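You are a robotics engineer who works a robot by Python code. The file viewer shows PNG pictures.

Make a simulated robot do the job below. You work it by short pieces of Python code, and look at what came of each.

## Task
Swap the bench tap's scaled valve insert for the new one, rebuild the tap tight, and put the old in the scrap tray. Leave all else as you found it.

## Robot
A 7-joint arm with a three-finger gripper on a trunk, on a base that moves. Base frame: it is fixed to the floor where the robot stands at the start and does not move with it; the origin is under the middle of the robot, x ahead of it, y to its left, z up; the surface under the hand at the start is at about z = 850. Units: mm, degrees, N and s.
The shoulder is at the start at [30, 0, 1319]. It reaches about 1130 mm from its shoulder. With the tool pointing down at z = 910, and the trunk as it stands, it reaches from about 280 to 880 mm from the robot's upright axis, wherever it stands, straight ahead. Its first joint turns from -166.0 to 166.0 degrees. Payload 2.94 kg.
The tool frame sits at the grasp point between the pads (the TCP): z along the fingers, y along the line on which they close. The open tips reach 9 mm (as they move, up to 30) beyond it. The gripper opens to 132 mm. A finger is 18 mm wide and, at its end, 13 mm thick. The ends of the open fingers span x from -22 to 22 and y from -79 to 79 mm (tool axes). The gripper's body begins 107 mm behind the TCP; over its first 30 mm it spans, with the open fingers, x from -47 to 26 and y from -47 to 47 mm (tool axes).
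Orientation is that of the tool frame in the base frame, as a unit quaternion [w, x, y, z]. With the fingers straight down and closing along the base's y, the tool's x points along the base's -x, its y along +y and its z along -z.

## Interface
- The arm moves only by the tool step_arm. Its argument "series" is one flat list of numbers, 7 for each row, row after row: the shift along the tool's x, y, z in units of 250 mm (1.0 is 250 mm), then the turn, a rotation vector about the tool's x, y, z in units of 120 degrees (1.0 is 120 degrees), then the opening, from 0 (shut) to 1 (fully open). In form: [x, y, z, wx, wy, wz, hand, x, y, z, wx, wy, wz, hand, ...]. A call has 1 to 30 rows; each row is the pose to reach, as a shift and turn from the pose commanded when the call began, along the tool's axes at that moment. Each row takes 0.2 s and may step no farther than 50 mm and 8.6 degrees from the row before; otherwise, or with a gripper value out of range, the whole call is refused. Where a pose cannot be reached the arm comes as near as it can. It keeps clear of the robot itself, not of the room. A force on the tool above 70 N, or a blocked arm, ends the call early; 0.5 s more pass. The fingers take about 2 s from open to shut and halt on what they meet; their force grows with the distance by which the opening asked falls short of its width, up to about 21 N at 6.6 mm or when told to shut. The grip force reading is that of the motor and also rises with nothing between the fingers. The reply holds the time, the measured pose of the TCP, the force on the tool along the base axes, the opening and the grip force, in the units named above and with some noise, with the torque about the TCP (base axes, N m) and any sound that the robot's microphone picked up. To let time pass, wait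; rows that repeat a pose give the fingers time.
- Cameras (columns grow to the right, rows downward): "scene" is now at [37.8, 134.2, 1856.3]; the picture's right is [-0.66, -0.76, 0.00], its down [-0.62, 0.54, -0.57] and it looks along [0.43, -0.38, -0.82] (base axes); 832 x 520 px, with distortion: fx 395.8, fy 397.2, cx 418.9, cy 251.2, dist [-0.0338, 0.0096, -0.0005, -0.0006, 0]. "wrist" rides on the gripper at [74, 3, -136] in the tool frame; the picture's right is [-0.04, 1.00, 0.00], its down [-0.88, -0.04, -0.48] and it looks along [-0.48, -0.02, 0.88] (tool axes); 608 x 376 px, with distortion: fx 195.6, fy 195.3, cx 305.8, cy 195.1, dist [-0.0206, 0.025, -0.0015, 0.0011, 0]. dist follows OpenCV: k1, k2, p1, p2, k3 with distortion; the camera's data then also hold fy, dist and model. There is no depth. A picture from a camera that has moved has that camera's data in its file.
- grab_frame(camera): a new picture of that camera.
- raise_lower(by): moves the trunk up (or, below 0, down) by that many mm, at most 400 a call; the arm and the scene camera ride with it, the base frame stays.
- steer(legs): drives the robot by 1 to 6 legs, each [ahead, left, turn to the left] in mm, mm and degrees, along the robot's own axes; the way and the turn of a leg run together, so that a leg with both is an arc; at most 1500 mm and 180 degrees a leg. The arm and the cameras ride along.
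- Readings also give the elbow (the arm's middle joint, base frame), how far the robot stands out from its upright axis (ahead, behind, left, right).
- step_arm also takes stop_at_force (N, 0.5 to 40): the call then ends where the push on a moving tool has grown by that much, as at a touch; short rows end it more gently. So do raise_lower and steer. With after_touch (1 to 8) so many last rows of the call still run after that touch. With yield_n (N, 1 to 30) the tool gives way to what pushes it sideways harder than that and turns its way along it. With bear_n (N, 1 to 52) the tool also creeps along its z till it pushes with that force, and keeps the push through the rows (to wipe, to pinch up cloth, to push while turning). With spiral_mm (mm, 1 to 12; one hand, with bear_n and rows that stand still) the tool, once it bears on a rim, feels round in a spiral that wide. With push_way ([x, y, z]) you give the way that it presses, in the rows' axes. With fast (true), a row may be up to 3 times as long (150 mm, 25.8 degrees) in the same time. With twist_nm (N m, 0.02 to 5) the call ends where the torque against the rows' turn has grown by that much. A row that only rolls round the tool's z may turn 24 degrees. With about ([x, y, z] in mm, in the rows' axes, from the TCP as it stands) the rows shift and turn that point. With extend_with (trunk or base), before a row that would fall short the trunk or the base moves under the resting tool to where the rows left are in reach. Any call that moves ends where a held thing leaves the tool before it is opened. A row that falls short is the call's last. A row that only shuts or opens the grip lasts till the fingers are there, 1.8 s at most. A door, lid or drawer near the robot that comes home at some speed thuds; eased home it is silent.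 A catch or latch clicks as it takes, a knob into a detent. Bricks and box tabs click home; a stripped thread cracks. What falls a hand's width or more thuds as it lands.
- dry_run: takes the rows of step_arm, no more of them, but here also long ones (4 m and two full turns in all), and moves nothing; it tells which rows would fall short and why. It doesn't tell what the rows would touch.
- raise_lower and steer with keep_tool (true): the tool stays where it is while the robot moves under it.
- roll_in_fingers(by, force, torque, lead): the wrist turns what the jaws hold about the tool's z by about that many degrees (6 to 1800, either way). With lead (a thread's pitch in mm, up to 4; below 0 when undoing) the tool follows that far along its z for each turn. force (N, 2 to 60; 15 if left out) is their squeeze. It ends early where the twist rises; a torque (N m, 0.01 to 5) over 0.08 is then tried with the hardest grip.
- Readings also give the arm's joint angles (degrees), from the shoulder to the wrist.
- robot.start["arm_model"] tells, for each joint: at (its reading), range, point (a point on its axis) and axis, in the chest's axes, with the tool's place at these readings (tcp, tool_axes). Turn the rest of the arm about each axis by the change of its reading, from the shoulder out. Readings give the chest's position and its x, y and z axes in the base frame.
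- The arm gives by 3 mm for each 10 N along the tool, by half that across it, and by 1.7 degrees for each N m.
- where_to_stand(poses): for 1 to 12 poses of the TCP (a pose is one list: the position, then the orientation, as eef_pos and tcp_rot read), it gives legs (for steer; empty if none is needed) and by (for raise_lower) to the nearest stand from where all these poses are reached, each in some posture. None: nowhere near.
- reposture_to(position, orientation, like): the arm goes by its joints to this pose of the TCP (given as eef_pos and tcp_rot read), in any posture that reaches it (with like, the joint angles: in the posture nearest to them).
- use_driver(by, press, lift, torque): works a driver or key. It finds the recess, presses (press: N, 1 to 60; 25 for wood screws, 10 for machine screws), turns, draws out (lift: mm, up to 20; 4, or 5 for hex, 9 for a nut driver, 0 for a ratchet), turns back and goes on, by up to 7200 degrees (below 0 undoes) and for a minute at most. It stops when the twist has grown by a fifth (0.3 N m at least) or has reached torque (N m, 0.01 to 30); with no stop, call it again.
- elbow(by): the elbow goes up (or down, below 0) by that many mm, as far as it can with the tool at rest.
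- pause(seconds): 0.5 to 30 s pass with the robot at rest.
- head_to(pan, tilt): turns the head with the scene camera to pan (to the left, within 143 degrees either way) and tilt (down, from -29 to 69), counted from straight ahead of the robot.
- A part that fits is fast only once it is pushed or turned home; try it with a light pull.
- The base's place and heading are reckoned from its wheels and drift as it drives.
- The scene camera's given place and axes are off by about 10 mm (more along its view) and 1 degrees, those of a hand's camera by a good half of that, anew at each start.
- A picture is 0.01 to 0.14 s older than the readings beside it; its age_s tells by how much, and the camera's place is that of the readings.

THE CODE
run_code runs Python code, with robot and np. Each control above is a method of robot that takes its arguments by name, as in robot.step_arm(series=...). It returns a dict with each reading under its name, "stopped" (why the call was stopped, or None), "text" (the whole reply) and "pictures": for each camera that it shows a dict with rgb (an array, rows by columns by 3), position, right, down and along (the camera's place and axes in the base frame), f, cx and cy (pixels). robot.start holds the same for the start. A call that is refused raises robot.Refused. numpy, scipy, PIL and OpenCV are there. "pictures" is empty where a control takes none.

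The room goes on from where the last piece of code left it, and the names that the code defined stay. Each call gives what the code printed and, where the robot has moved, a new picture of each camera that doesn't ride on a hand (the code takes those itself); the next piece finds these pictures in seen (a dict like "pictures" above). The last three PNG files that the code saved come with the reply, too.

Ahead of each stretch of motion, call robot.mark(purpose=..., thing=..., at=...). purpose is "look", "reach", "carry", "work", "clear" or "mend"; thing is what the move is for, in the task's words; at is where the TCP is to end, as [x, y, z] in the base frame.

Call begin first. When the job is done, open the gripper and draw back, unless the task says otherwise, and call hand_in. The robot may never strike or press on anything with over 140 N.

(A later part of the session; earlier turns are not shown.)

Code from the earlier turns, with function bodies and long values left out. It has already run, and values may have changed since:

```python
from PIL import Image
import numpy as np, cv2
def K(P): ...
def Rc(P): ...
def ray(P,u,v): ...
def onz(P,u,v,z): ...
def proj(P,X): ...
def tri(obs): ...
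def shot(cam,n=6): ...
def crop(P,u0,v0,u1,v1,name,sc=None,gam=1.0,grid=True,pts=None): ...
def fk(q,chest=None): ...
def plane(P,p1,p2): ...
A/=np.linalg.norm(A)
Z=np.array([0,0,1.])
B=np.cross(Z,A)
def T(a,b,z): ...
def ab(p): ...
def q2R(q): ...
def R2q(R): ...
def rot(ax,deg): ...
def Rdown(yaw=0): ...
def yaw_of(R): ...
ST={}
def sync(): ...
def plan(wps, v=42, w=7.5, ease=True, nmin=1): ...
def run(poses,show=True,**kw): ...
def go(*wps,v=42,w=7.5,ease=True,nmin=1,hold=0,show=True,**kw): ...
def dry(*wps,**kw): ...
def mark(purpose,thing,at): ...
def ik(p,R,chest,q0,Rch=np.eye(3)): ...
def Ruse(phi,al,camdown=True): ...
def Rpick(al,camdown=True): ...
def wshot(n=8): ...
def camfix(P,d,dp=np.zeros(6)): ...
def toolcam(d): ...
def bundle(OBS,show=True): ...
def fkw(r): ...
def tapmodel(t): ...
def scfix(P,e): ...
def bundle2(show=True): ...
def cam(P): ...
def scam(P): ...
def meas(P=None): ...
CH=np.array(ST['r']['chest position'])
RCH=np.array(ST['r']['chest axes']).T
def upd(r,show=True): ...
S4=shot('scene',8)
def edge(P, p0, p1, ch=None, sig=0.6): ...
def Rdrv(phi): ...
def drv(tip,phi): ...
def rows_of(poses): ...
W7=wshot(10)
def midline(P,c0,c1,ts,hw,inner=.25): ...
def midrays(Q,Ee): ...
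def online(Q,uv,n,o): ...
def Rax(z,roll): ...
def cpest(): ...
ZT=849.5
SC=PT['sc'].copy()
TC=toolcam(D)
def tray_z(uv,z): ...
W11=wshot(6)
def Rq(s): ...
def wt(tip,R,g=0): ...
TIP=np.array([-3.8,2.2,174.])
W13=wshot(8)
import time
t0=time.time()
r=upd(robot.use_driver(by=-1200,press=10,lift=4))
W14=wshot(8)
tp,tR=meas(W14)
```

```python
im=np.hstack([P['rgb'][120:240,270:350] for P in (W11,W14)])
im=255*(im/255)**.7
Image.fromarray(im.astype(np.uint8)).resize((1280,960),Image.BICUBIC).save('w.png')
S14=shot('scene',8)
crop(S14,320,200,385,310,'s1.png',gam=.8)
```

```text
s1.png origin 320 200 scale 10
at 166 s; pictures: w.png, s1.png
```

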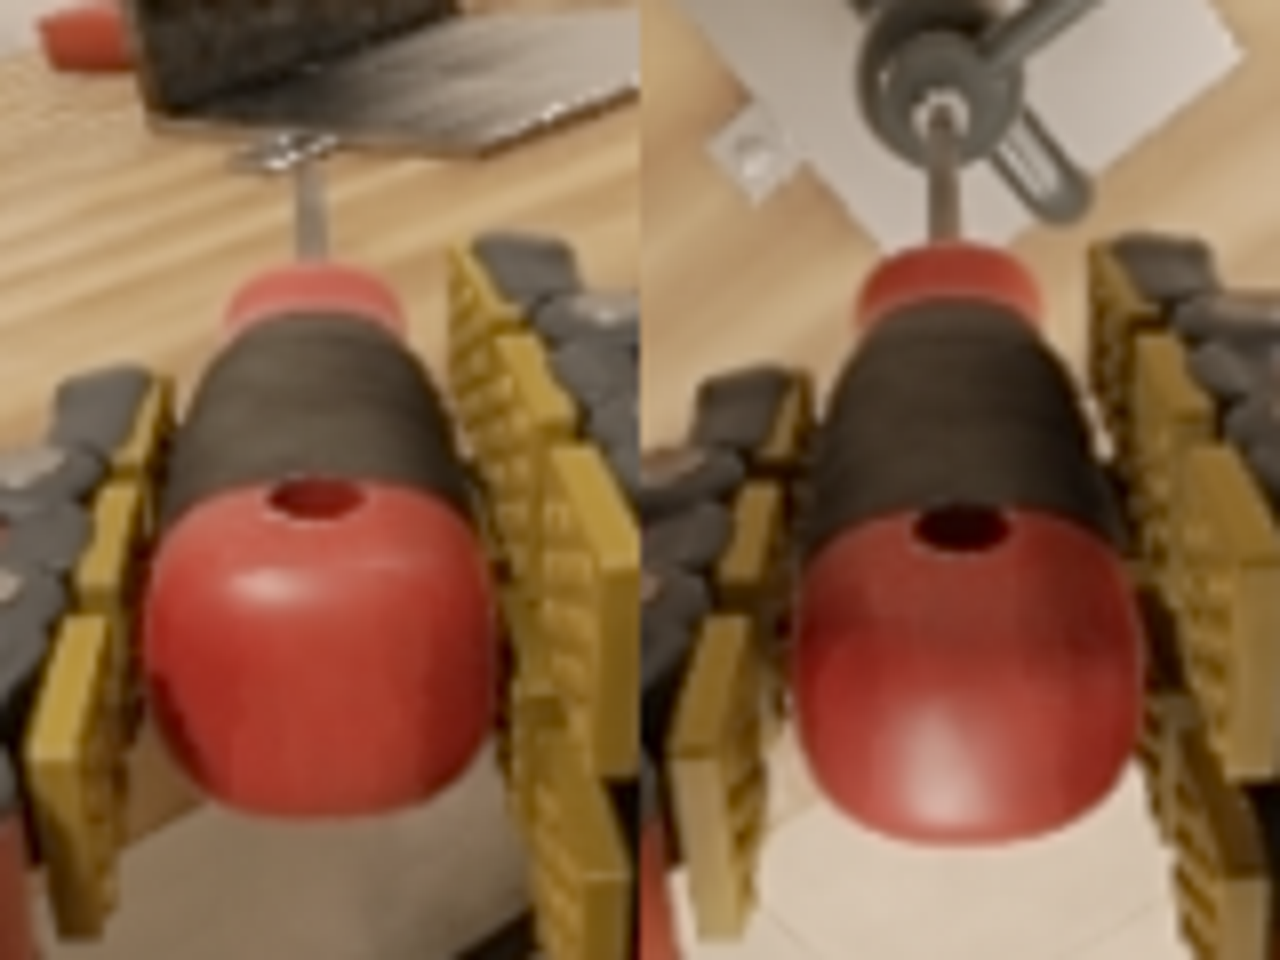

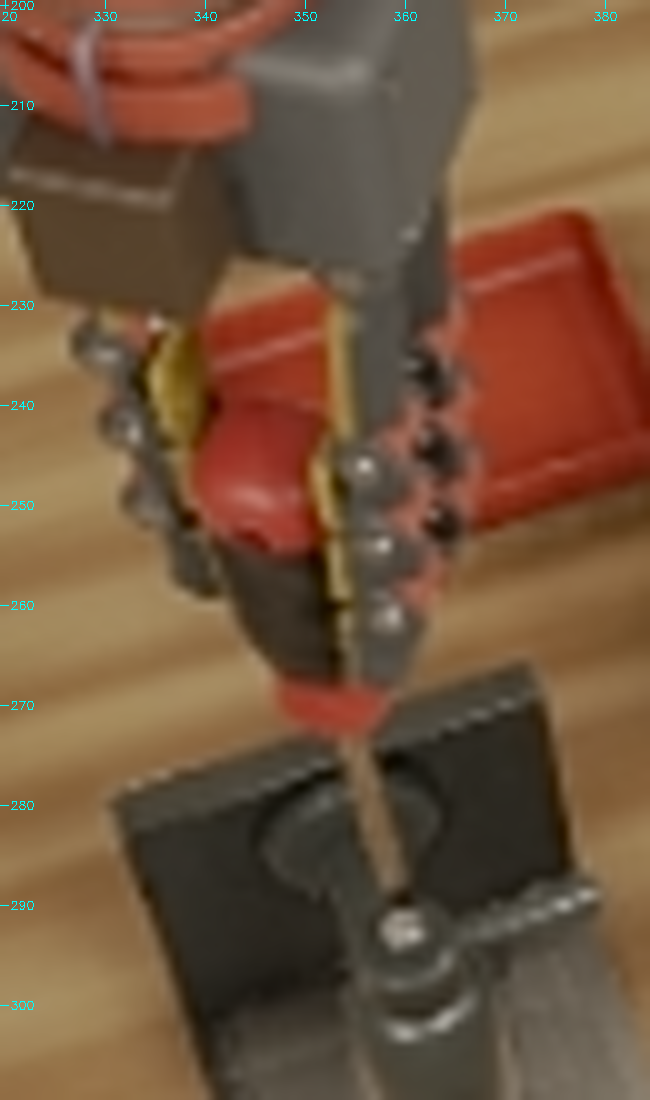

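```python
print([ab(onz(cam(W7),*edge(W7,(u-10,v),(u+10,v)),ZT)) for u,v in [(290,20),(262,70),(230,143)]])
TIP=tray_z((307.3,133.2),174);BUT=tray_z((310.6,204.2),-21.4);DAX=(TIP-BUT)/np.linalg.norm(TIP-BUT);print(TIP,BUT,DAX)
def Ralign(dworld,roll=0):
    Rw=Rax(dworld,roll);x=np.array([1.,0,0]);x=x-DAX*(x@DAX);x/=np.linalg.norm(x)
    return Rw@np.array([x,np.cross(DAX,x),DAX])
dpk=A*np.cos(np.radians(3.5))-Z*np.sin(np.radians(3.5))
Rk=Ralign(dpk);S64=BUT+DAX*54
EDGE=404.0
pk=T(EDGE,610,ZT+15.7)-Rk@S64;print(ab(pk),ab(pk+Rk@TIP),[ab(pk+Rk@np.array(c)) for c in ([-22,16,30],[-9,-16,30],[-47,0,-107])])
q0=ST['q'].copy();q1,_=ik(pk,Rk,CH,np.array([-70,70,33,73,-80,91,0.]),RCH);print(q1)
wps=[wt(ST['cp']+ST['cR']@TIP+Z*22,Rq(.02)),wt(T(590,400,1030),Rq(.25)),wt(T(575,500,985),Rq(.55)),wt(T(550,590,915),Rq(.85)),(pk+Z*10,Rk,0)]
q=q0
for p,R,g in plan(wps,v=36,w=7.5)[::2]:
    q,e=ik(p,R,CH,q,RCH);print(ab(p).round(0),ab(p+R@TIP).round(0),ab(R[:,2]),q.round(0),round(e,1))
dry(*wps,(pk,Rk,0),v=36,w=7.5)
```

```text
[array([403.15, 626.22, 849.5 ]), array([403.09, 560.37, 849.5 ]), array([402.82, 390.73, 849.5 ])]
[  7.38   1.17 174.  ] [ -3.37   0.24 -21.4 ] [0.05 0.   1.  ]
[371.75 610.34 869.37] [545.43 610.   856.55] [array([399.07, 594.49, 844.03]), array([400.43, 626.48, 856.96]), array([260.02, 609.83, 835.07])]
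[-76.35  64.92  39.86  83.11 -85.46  82.65   8.11]
[ 605.  324. 1211.] [ 607.  319. 1037.] [-0.02 -0.   -1.  ] [   7.   -1.   29.  103.    0.   50. -132.] 0.0
[ 607.  384. 1207.] [ 599.  343. 1038.] [-0.08 -0.2  -0.98] [  -5.    7.   28.   96.  -10.   59. -115.] 0.0
[ 607.  452. 1192.] [ 593.  385. 1032.] [-0.11 -0.36 -0.93] [ -14.   17.   26.   87.  -14.   69. -104.] 0.0
[ 601.  517. 1169.] [ 600.  423. 1022.] [-0.04 -0.52 -0.86] [-24.  26.  25.  80. -21.  75. -94.] 0.0
[ 575.  574. 1138.] [ 597.  461. 1007.] [ 0.09 -0.63 -0.77] [-33.  32.  25.  75. -28.  79. -83.] 0.0
[ 539.  621. 1101.] [583. 492. 992.] [ 0.22 -0.72 -0.65] [-41.  40.  25.  70. -34.  84. -74.] 0.0
[ 499.  642. 1059.] [576. 513. 971.] [ 0.42 -0.73 -0.54] [-49.  44.  28.  70. -41.  84. -63.] 0.0
[ 454.  652. 1017.] [567. 541. 945.] [ 0.63 -0.64 -0.45] [-57.  45.  34.  73. -50.  80. -49.] 0.0
[412. 659. 974.] [554. 570. 925.] [ 0.8  -0.51 -0.32] [-65.  49.  38.  72. -58.  81. -35.] 0.0
[388. 658. 934.] [550. 600. 905.] [ 0.92 -0.33 -0.21] [-71.  54.  43.  71. -68.  82. -22.] 0.0
[375. 630. 897.] [547. 610. 878.] [ 0.98 -0.11 -0.15] [-75.  55.  50.  73. -79.  81.  -5.] 0.0
[372. 610. 879.] [545. 610. 867.] [ 0.99  0.   -0.12] [-76.  56.  54.  74. -85.  83.   4.] 0.0
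23 every row is in reach
at 166 s; pictures: scene
```

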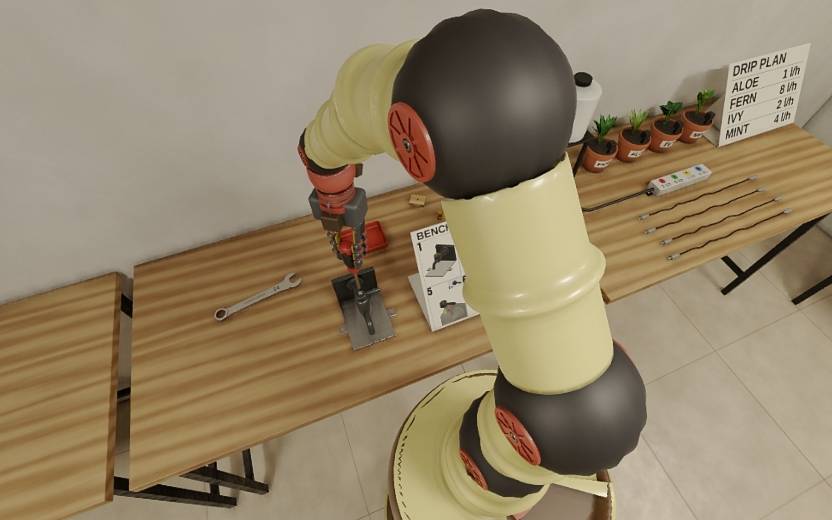

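```python
pk=pk-A*0.6
wps[-1]=(pk+Z*11,Rk,0)
mark('carry','screwdriver',pk)
go(*wps,v=36,w=7.5)
sync()
ps=[(pk+Z*h,Rk,0) for h in (8,5.5,3.5,2,1,0,-1,-2,-3,-4,-5)]
r=run(ps,stop_at_force=2.0)
W15=wshot(6)
crop(W15,240,90,380,270,'w.png',gam=.8)
```

```text
t 170.7 abz [368.63 610.44 879.65] (eef [1.8 0.  1.5] ) yaw -179.6 zax [56.9   0.39 -6.75] F [-0.74 -0.9  -0.6 ] M [-0.02  0.1  -0.01] open 31.6 ff 21.4 q [-77.  56.  53.  76. -85.  83.   5.] stop None {}
t 173.0 abz [372.71 610.21 870.17] (eef [ 1.2  0.1 -0.3] ) yaw -179.6 zax [56.91  0.42 -6.7 ] F [ 0.44  0.26 -1.6 ] M [-0.01  0.05  0.02] open 31.6 ff 20.6 q [-76.  58.  53.  74. -86.  83.   6.] stop stopped in row 9: the force on the tool changed by as much as was asked; the commanded pose now lies on the row's line, as far along as the tool got {'stopped in row 9': "the force on the tool changed by as much as was asked; the commanded pose now lies on the row's line, as far along as the tool got"}
w.png origin 240 90 scale 6
at 173 s; pictures: scene, w.png
```

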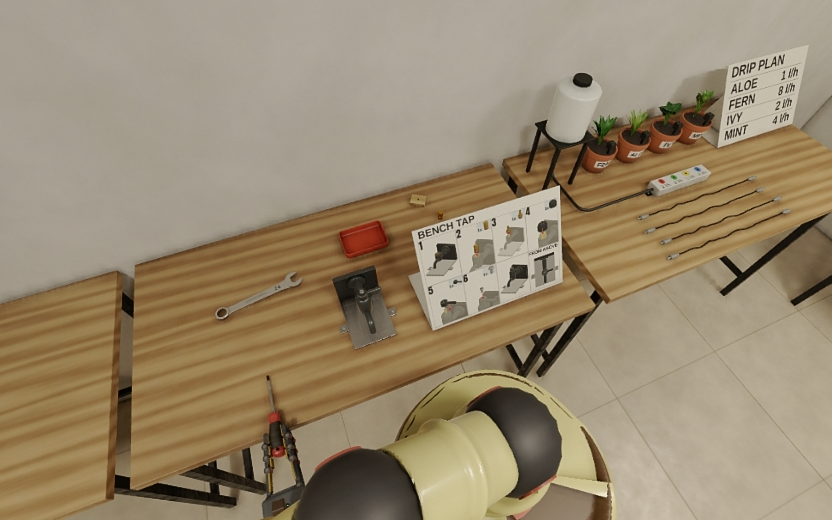

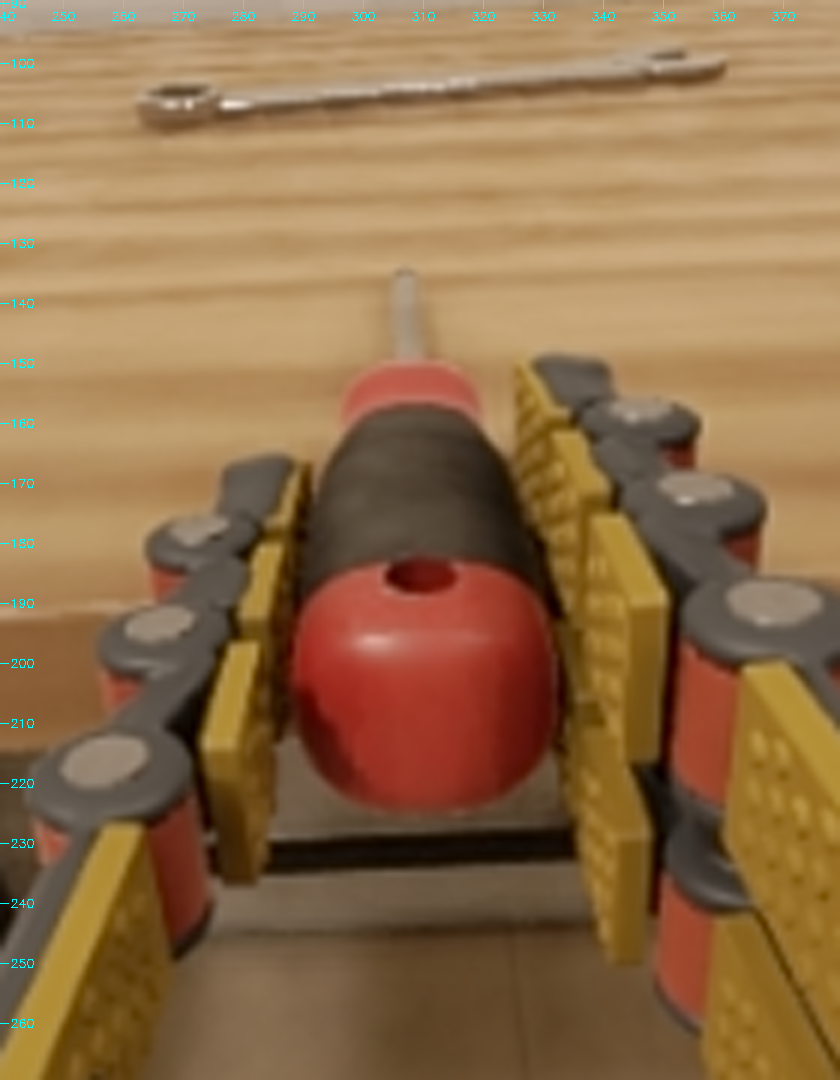

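```python
mark('clear','screwdriver',ST['p']+Z*60)
p=ST['cp']-Z*1.4
r=run([(p,ST['cR'],0),(p,ST['cR'],47),(p,ST['cR'],47)])
W16=wshot(6);SDPARK=(ST['p'].copy(),ST['R'].copy())
crop(W16,240,90,380,270,'w.png',gam=.8)
```

```text
t 174.2 abz [373.66 610.58 869.14] (eef [ 0.8 -0.8 -0. ] ) yaw -179.7 zax [56.93  0.37 -6.46] F [-0.44  0.05  0.1 ] M [ 0.01 -0.03 -0.01] open 46.7 ff 0.0 q [-76.  58.  53.  74. -85.  83.   6.] stop None {'mean force': [-0.07, 0.03, 0.09]}
w.png origin 240 90 scale 6
at 174 s; pictures: scene, w.png
```

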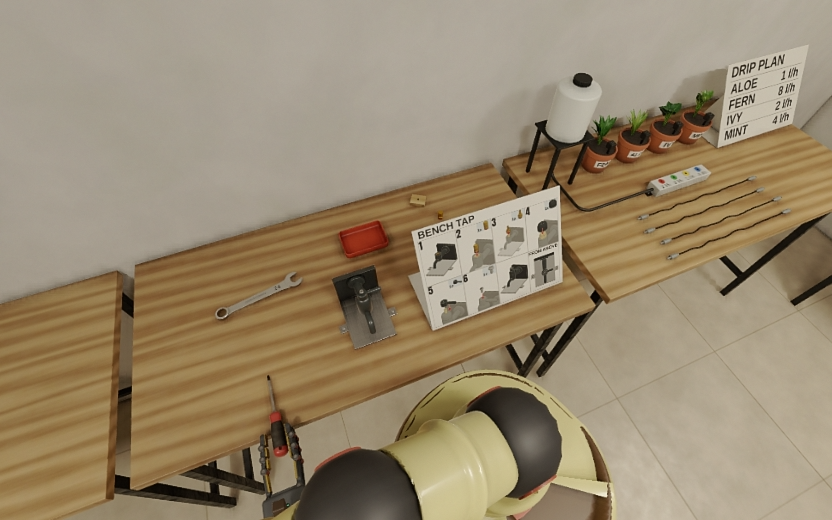

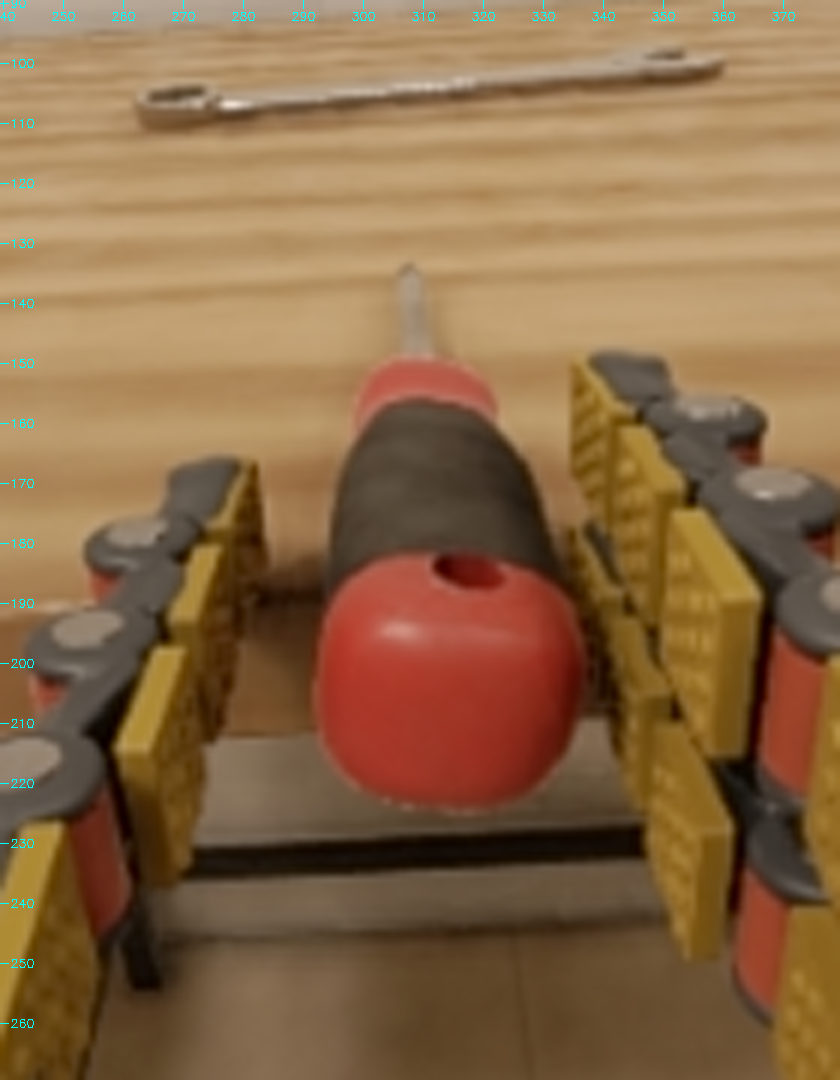

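```python
Rt=Rdown(0);pt=T(603.3,321.5,1058)
q0=ST['q'].copy();q1,_=ik(pt,Rt,CH,np.array([7,10,30,100,0,30,7.]),RCH)
R0=ST['cR']
wps=[(ST['cp']+R0[:,1]*3+Z*8-A*2,R0,54),(ST['cp']+R0[:,1]*3+Z*55-A*4,Rq(.04),54),(T(470,540,1020),Rq(.4),40),(T(585,365,1075),Rq(.88),26),(pt,Rt,24)]
dry(*wps)
mark('reach','lever screw',T(603.3,321.5,1037))
go(*wps)
W17=wshot(10)
crop(W17,270,125,345,205,'w.png',gam=.8,pts=proj(cam(W17),[SC]))
```

```text
27 every row is in reach
t 180.5 abz [ 601.34  320.53 1059.97] (eef [ 0.9 -1.  -0.2] ) yaw -0.4 zax [  0.14   0.11 -57.3 ] F [-0.73  0.27  0.  ] M [-0.01  0.01 -0.04] open 24.2 ff 0.1 q [ 7.  3. 46. 98.  0. 32. 12.] stop None {}
w.png origin 270 125 scale 13
at 181 s; pictures: scene, w.png
```

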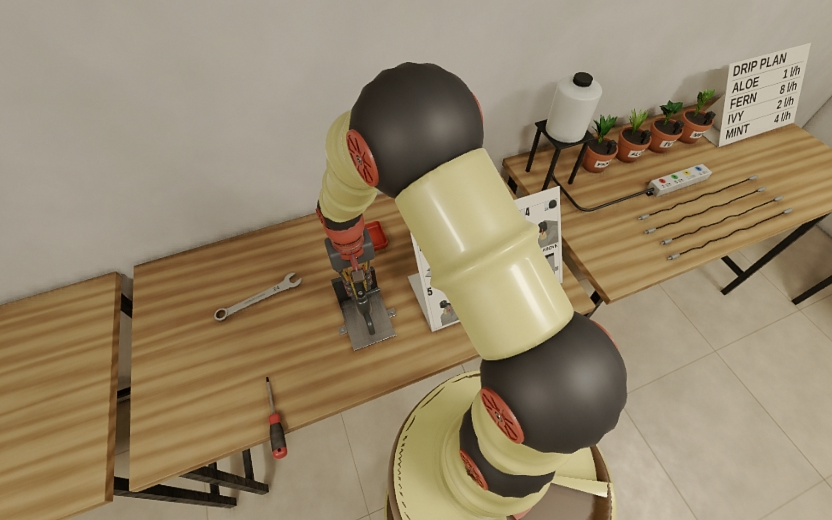

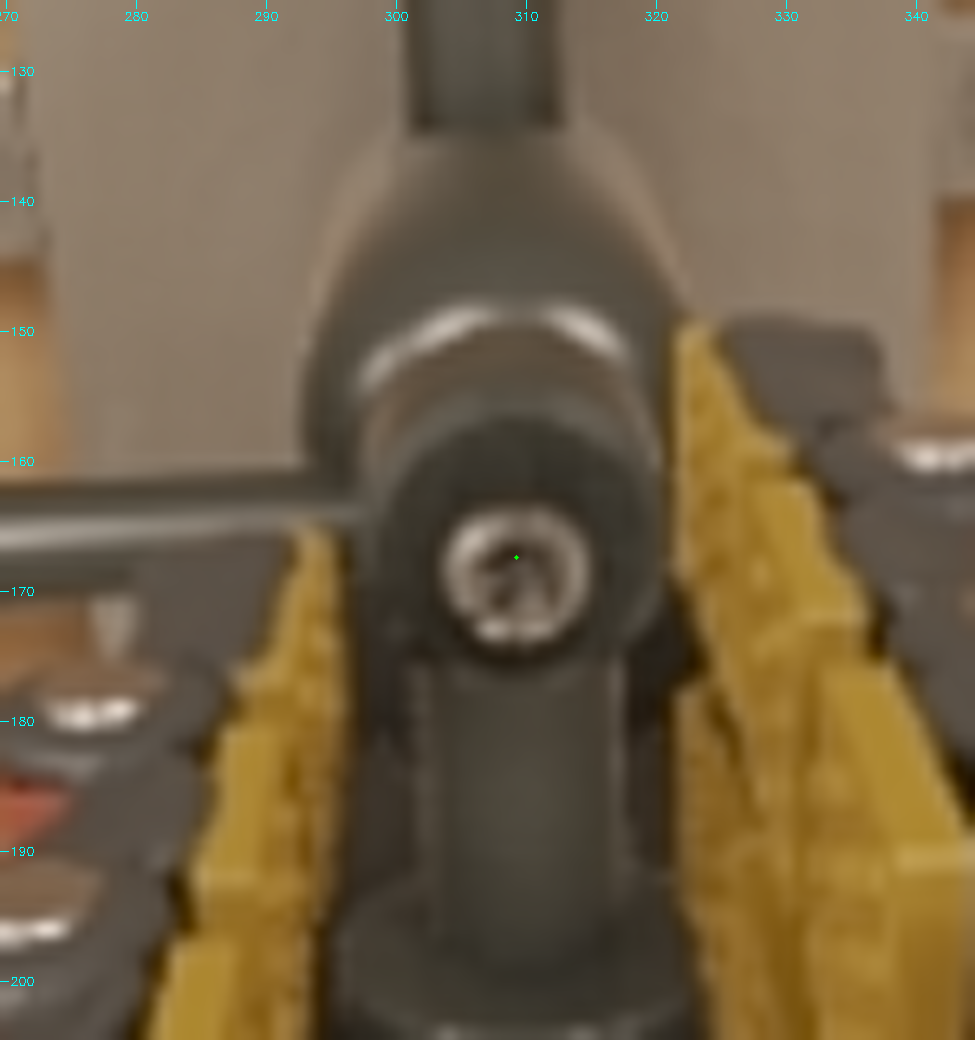

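```python
def tray_x(uv,x):
    r=ray(TC,*uv);return TC['position']+r*(x-TC['position'][0])/r[0]
print(tray_x((321.6,149.4),21.5),tray_x((295.5,165),8.6))
sync()
AX=T(603.3,321.5,0)
mark('reach','lever screw',AX+Z*1037)
go((AX+Z*1043,Rt,18),v=10)
sync()
r=run([(AX+Z*h,Rt,18) for h in np.arange(1041,1030,-1.)],stop_at_force=2.0)
W18=wshot(8)
crop(W18,270,135,345,215,'w.png',gam=.8,pts=proj(cam(W18),[SC]))
```

```text
[21.5  12.43 29.77] [  8.6  -11.65  28.75]
t 181.8 abz [ 604.6   320.74 1041.35] (eef [ 0.2 -0.2  0.2] ) yaw 0.3 zax [ -0.12  -0.02 -57.3 ] F [ 0.43 -0.91 -1.  ] M [ 0.   -0.01  0.  ] open 17.4 ff 0.1 q [ 7.  5. 47. 97.  0. 30. 12.] stop None {}
t 184.2 abz [ 603.45  320.9  1035.13] (eef [ 0.1  0.3 -0.6] ) yaw 0.2 zax [ -0.13  -0.11 -57.3 ] F [ 0.18 -1.1   1.3 ] M [ 0.   -0.01 -0.02] open 17.4 ff 0.0 q [ 7.  5. 48. 97.  0. 30. 12.] stop stopped in row 9: the force on the tool changed by as much as was asked; the commanded pose now lies on the row's line, as far along as the tool got {'stopped in row 9': "the force on the tool changed by as much as was asked; the commanded pose now lies on the row's line, as far along as the tool got"}
w.png origin 270 135 scale 13
at 184 s; pictures: scene, w.png
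```

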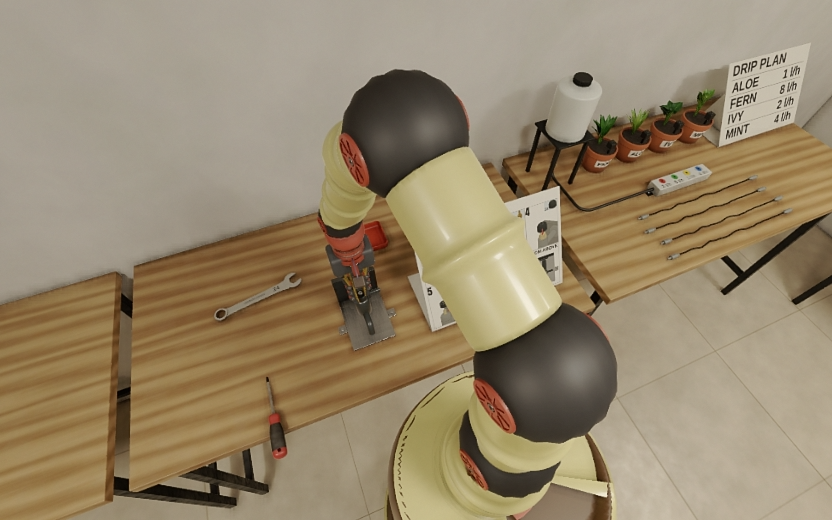

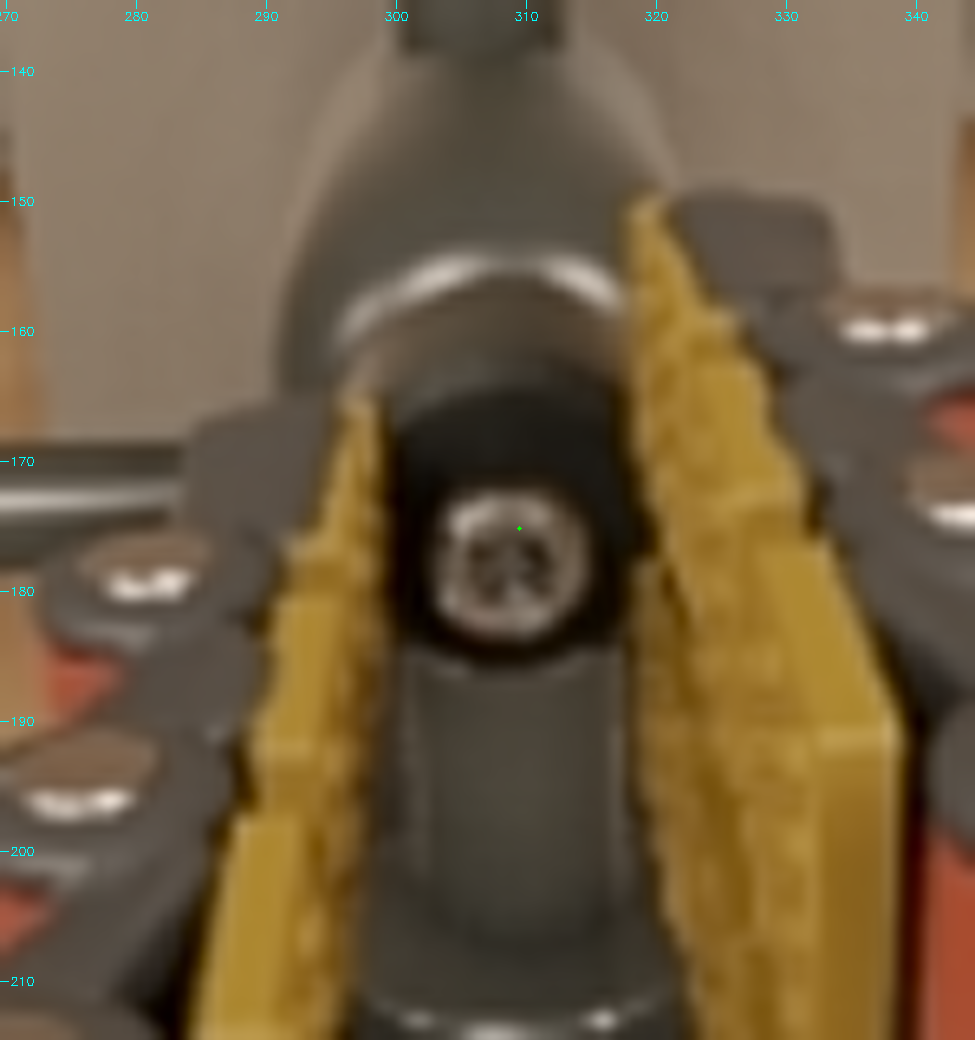

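```python
ZHUB=1035.3
mark('work','lever screw',AX+Z*1042)
go((ST['cp']+Z*1.2+B*0.2,Rt,18))
r=upd(robot.roll_in_fingers(by=-1800,force=15,lead=-0.8));sync();ST['g']=r['opening']
print(r['text'][-300:])
W19=wshot(8)
crop(W19,270,135,345,215,'w.png',gam=.8,pts=proj(cam(W19),[SC]))
```

```text
t 184.5 abz [ 604.31  321.93 1036.36] (eef [-0.4 -0.7 -1.4] ) yaw -0.4 zax [  0.6    0.28 -57.3 ] F [-0.05 -0.76 -0.9 ] M [-0.02  0.02  0.  ] open 17.4 ff 0.1 q [ 7.  5. 48. 98.  0. 29. 13.] stop None {}
t 240.7 abz [ 605.32  323.26 1044.7 ] (eef [ 1.4 -0.2 -0. ] ) yaw 159.6 zax [ -0.08   0.02 -57.3 ] F [-1.36 -0.06  0.8 ] M [-0.01  0.02  0.01] open 7.1 ff 20.9 q [   7.    7.   43.  100.    0.   30. -147.] stop it has come off its thread and is still held {'fingers rolled': -880.0, 'strokes': 6}
8.7, 152.8, -0.0]
stands out: [578.0, 301.0, 272.0, 272.0]
chest position: [185.6, 155.2, 1317.5]
chest axes: [[1.0, -0.0044, -0.0041], [0.0044, 1.0, -0.0005], [0.0041, 0.0005, 1.0]]
head pan, tilt: [-41.0, 54.8]
fingers rolled: -880.0
strokes: 6
stopped: it has come off its thread and is still held
w.png origin 270 135 scale 13
at 241 s; pictures: scene, w.png
```

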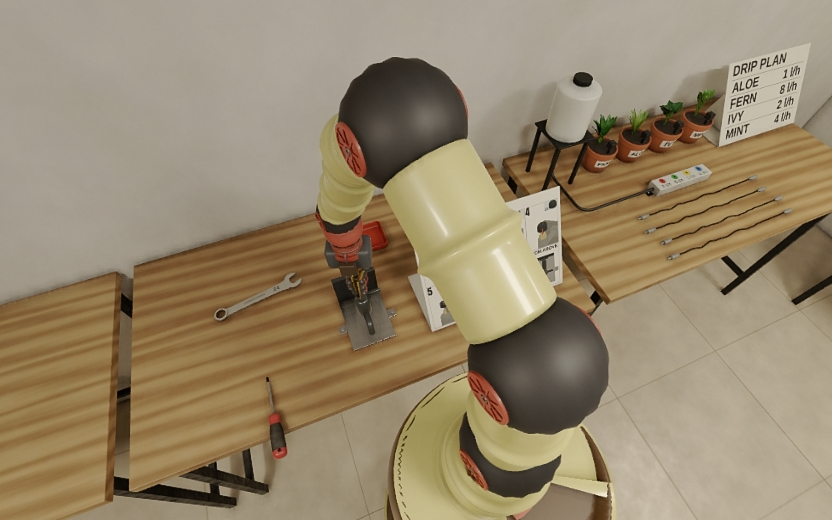

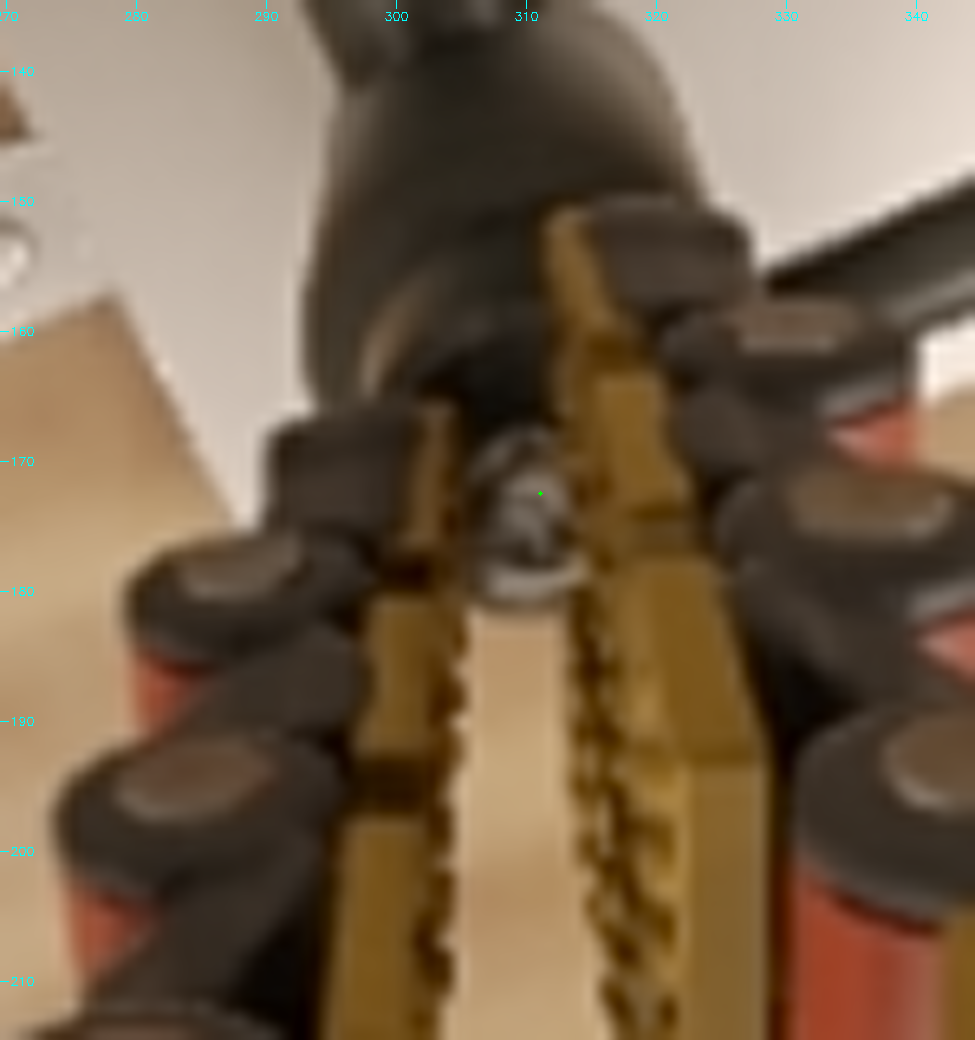

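```python
print(tray_x((310.8,175.9),0),tray_x((308.8,177.8),0))
def onaxis(Q,uv,ax):
    r=ray(Q,*uv);o=Q['position'];t=((ax-o)[:2]@r[:2])/(r[:2]@r[:2]);return o+t*r
print(ab(onaxis(cam(W19),(310.8,175.9),AX)),ab(onaxis(cam(W18),(308.8,177.8),AX)),ab(onaxis(cam(W17),(309.3,168.7),AX)))
W19=wshot(20);S19=shot('scene',12)
crop(W19,295,155,325,190,'w.png',gam=.55)
crop(S19,340,265,385,315,'s1.png',gam=.7)
```

```text
[ 0.    1.82 21.89] [ 0.   -0.08 17.88]
[ 603.46  321.97 1019.88] [ 603.3   320.79 1017.49] [ 603.3   321.52 1015.29]
w.png origin 295 155 scale 31
s1.png origin 340 265 scale 22
at 241 s; pictures: w.png, s1.png
```

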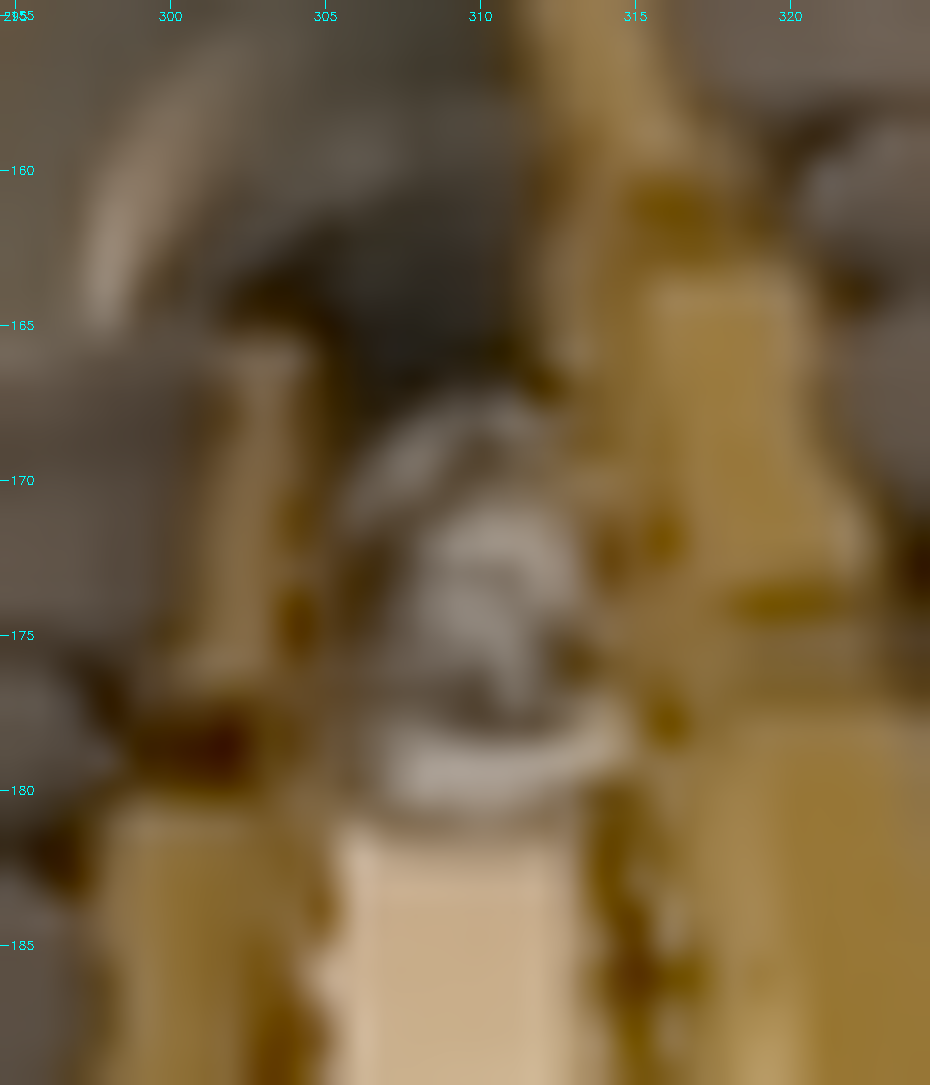

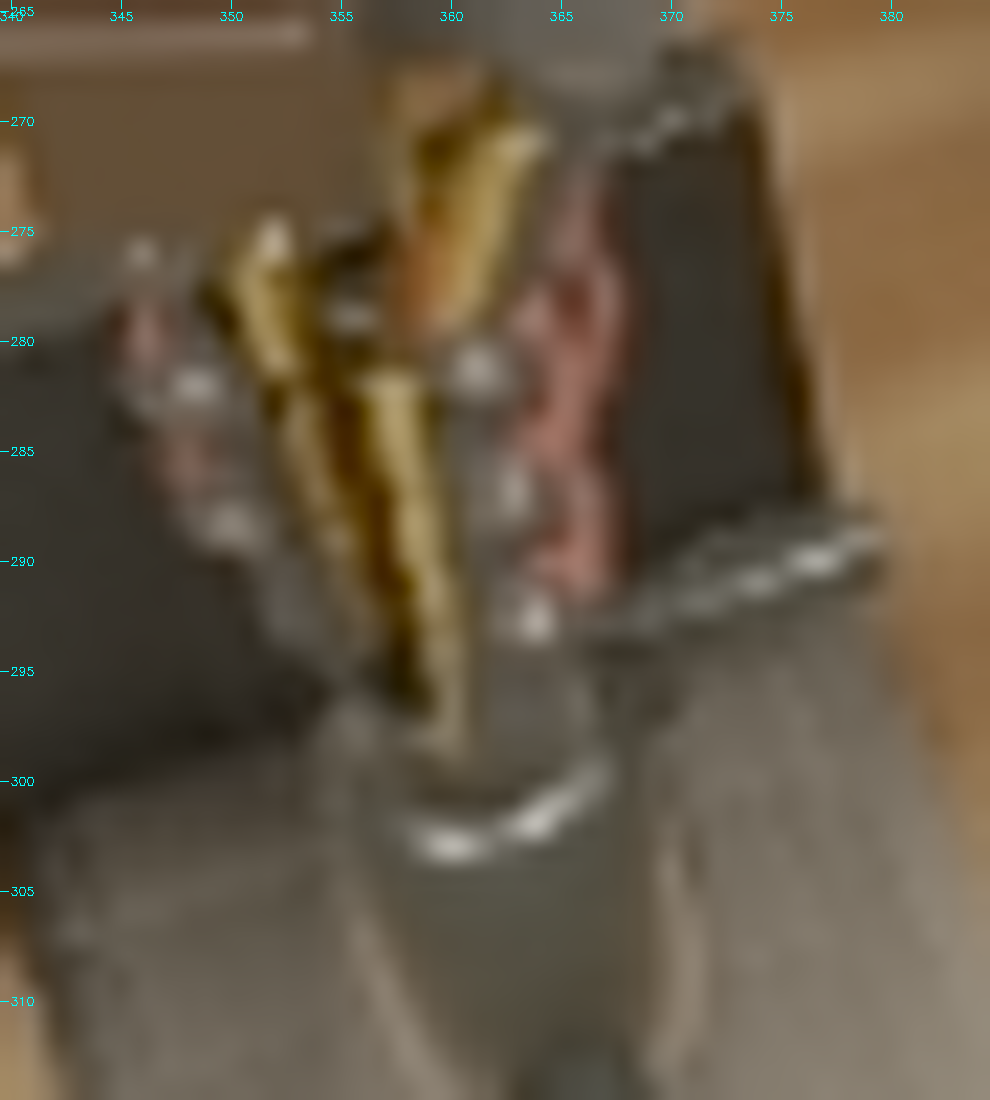

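```python
for z in (862,866,870): print(z,ab(onz(scam(S4),417.8,198.8,z)))
print('insert',ab(onz(scam(S4),440.3,211.7,880)),'wall',ab(onz(scam(S4),395,189.5,ZT)))
SCOFF=(ST['p'].copy(),ST['R'].copy())
BLK=onz(scam(S4),417.8,198.8,866)
ST['g']=0
Rb=Rdown(-10)
mark('carry','lever screw to the wooden block',BLK+Z*35)
go((ST['cp']+Z*20,None,0),v=7)
W20=wshot(8)
wps=[(T(680,315,1085),Rdown(125),0),(T(830,200,1030),Rdown(55),0),(BLK+Z*95-A*12,Rb,0)]
dry(*wps,(BLK+Z*30,Rb,0))
crop(W20,285,135,335,195,'w.png',gam=.6)
```

```text
862 [975.92  28.68 862.  ]
866 [972.39  30.   866.  ]
870 [968.85  31.32 870.  ]
insert [878.69 -13.47 880.  ] wall [1058.96   83.73  849.5 ]
t 242.1 abz [ 605.94  323.71 1064.32] (eef [-0.2 -1.2 -0.1] ) yaw 159.7 zax [ -0.02  -0.01 -57.3 ] F [-0.43 -0.58  1.  ] M [-0.01 -0.    0.02] open 7.1 ff 21.3 q [   7.    5.   42.  101.    0.   32. -147.] stop None {}
26 every row is in reach
w.png origin 285 135 scale 18
at 242 s; pictures: scene, w.png
```

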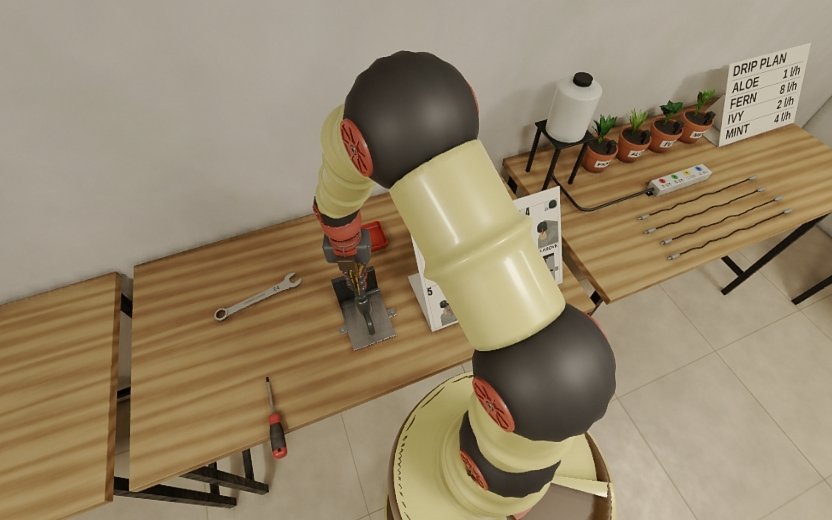

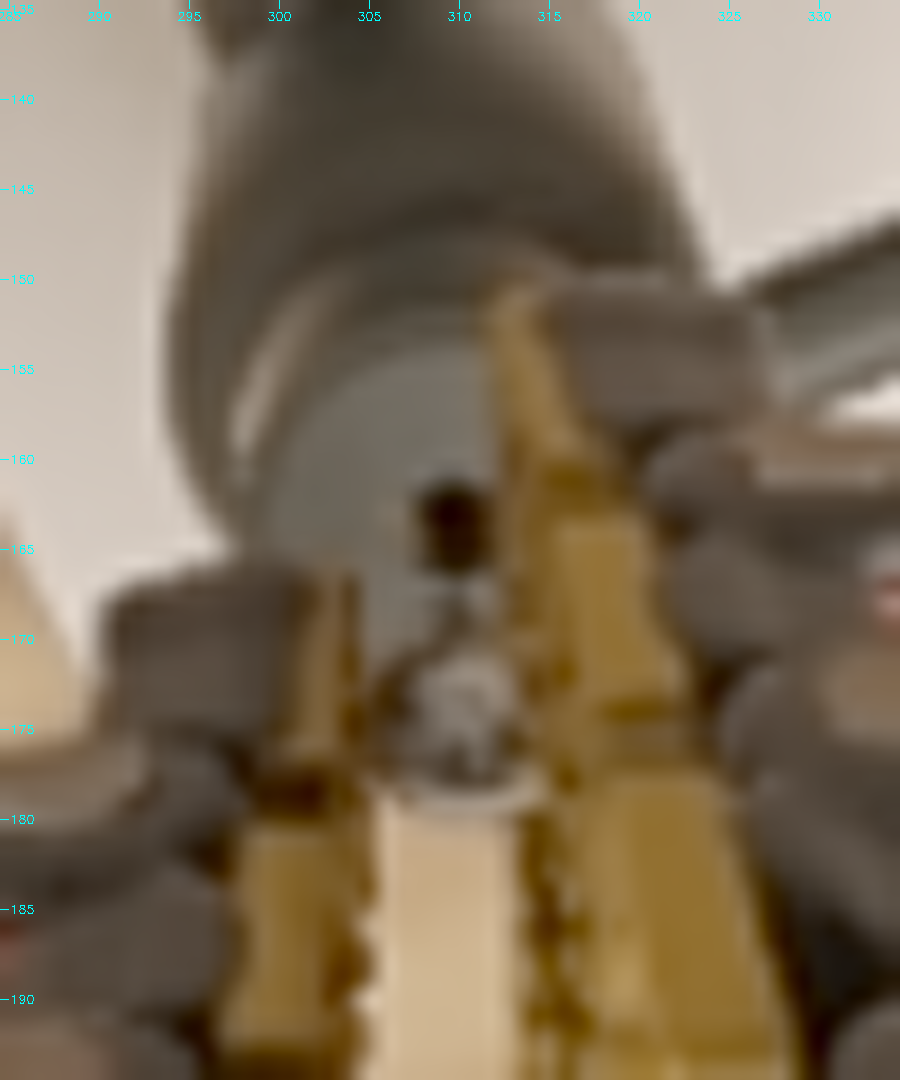

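```python
r=upd(robot.pause(seconds=1.5))
W21=wshot(12)
im=np.hstack([P['rgb'][155:190,298:322] for P in (W19,W20,W21)]);im=255*(im/255)**.55
Image.fromarray(im.astype(np.uint8)).resize((72*20,35*20),Image.BICUBIC).save('w.png')
for P in (W19,W20,W21): print(P['rgb'][176:185,309:312].mean((1,2)).round(0))
```

```text
t 243.6 abz [ 605.59  323.78 1064.42] (eef [-0.  -1.3 -0. ] ) yaw 159.7 zax [ -0.02  -0.01 -57.3 ] F [ 0.55 -0.34 -0.5 ] M [-0.02  0.   -0.02] open 7.1 ff 20.7 q [   7.    5.   42.  101.    0.   32. -147.] stop None {'mean force': [-0.05, -0.1, -0.15]}
[ 50.  34.  38.  99.  98.  68.  91. 123. 124.]
[ 46.  33.  36.  94. 106. 124. 128. 128. 130.]
[ 43.  32.  37.  95. 104. 122. 127. 127. 130.]
at 244 s; pictures: scene, w.png
```

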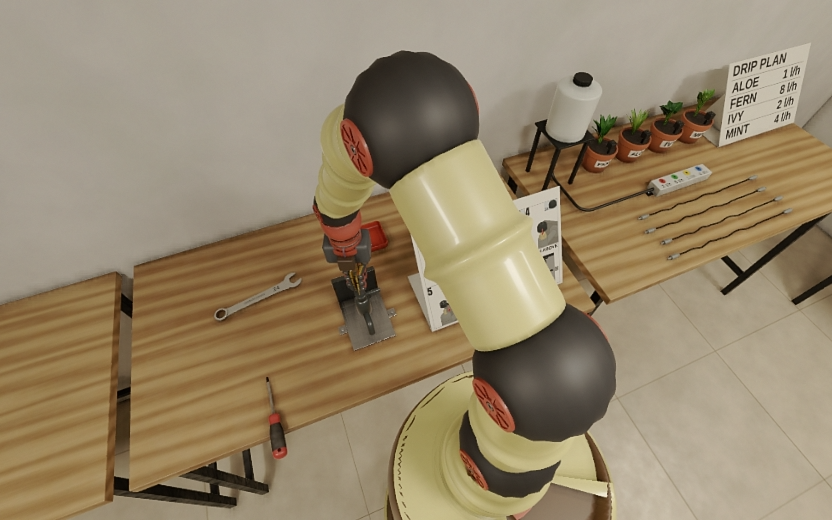

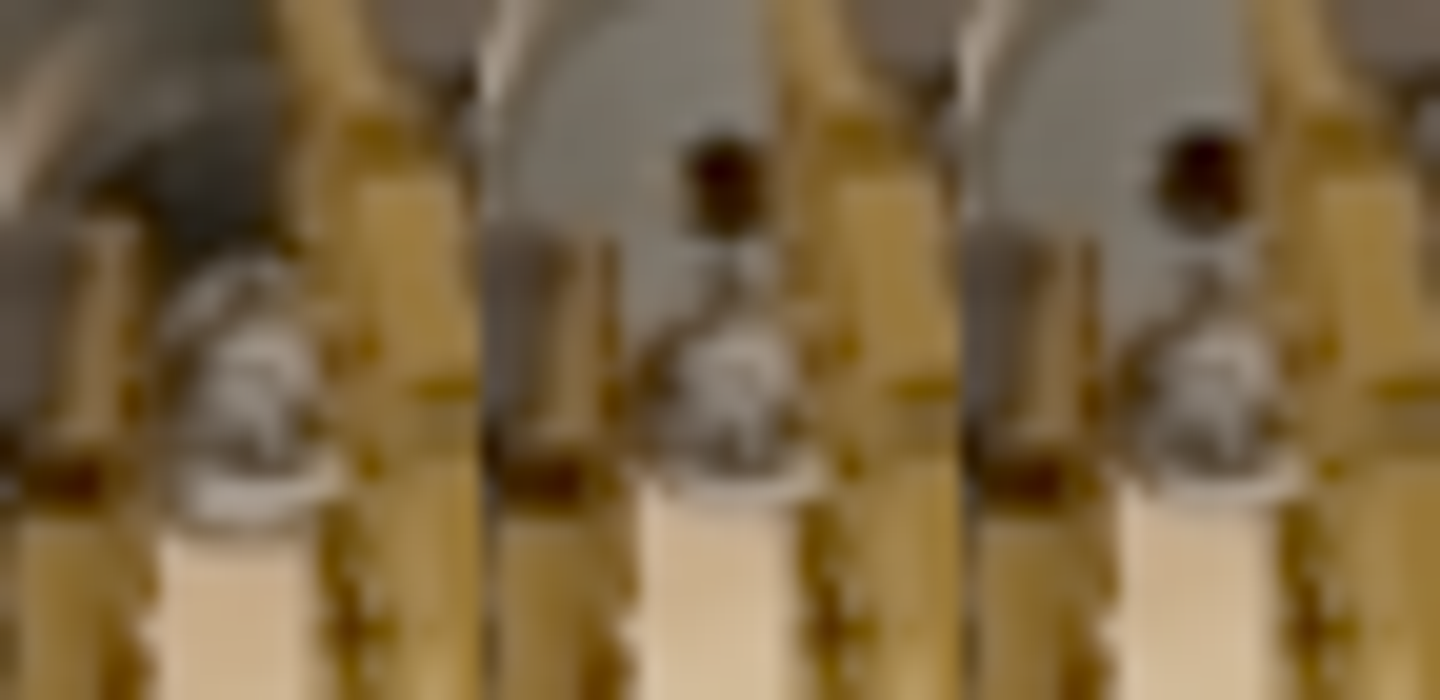

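```python
go(*wps[:2],(BLK+Z*100-A*14+B*6,Rb,0),v=36)
W22=wshot(12)
crop(W22,230,110,370,220,'w.png',gam=.8,pts=proj(cam(W22),[BLK]))
crop(W22,0,0,608,376,'w2.png')
```

```text
t 249.7 abz [958.13  35.51 966.21] (eef [ 0.7 -0.5  0.4] ) yaw -9.8 zax [  0.22  -0.09 -57.3 ] F [0.09 0.35 0.9 ] M [-0.02  0.02  0.02] open 7.1 ff 20.5 q [32. 69. 13. 35.  0. 63. -3.] stop None {}
w.png origin 230 110 scale 10
w2.png origin 0 0 scale 2
at 250 s; pictures: scene, w.png, w2.png
```

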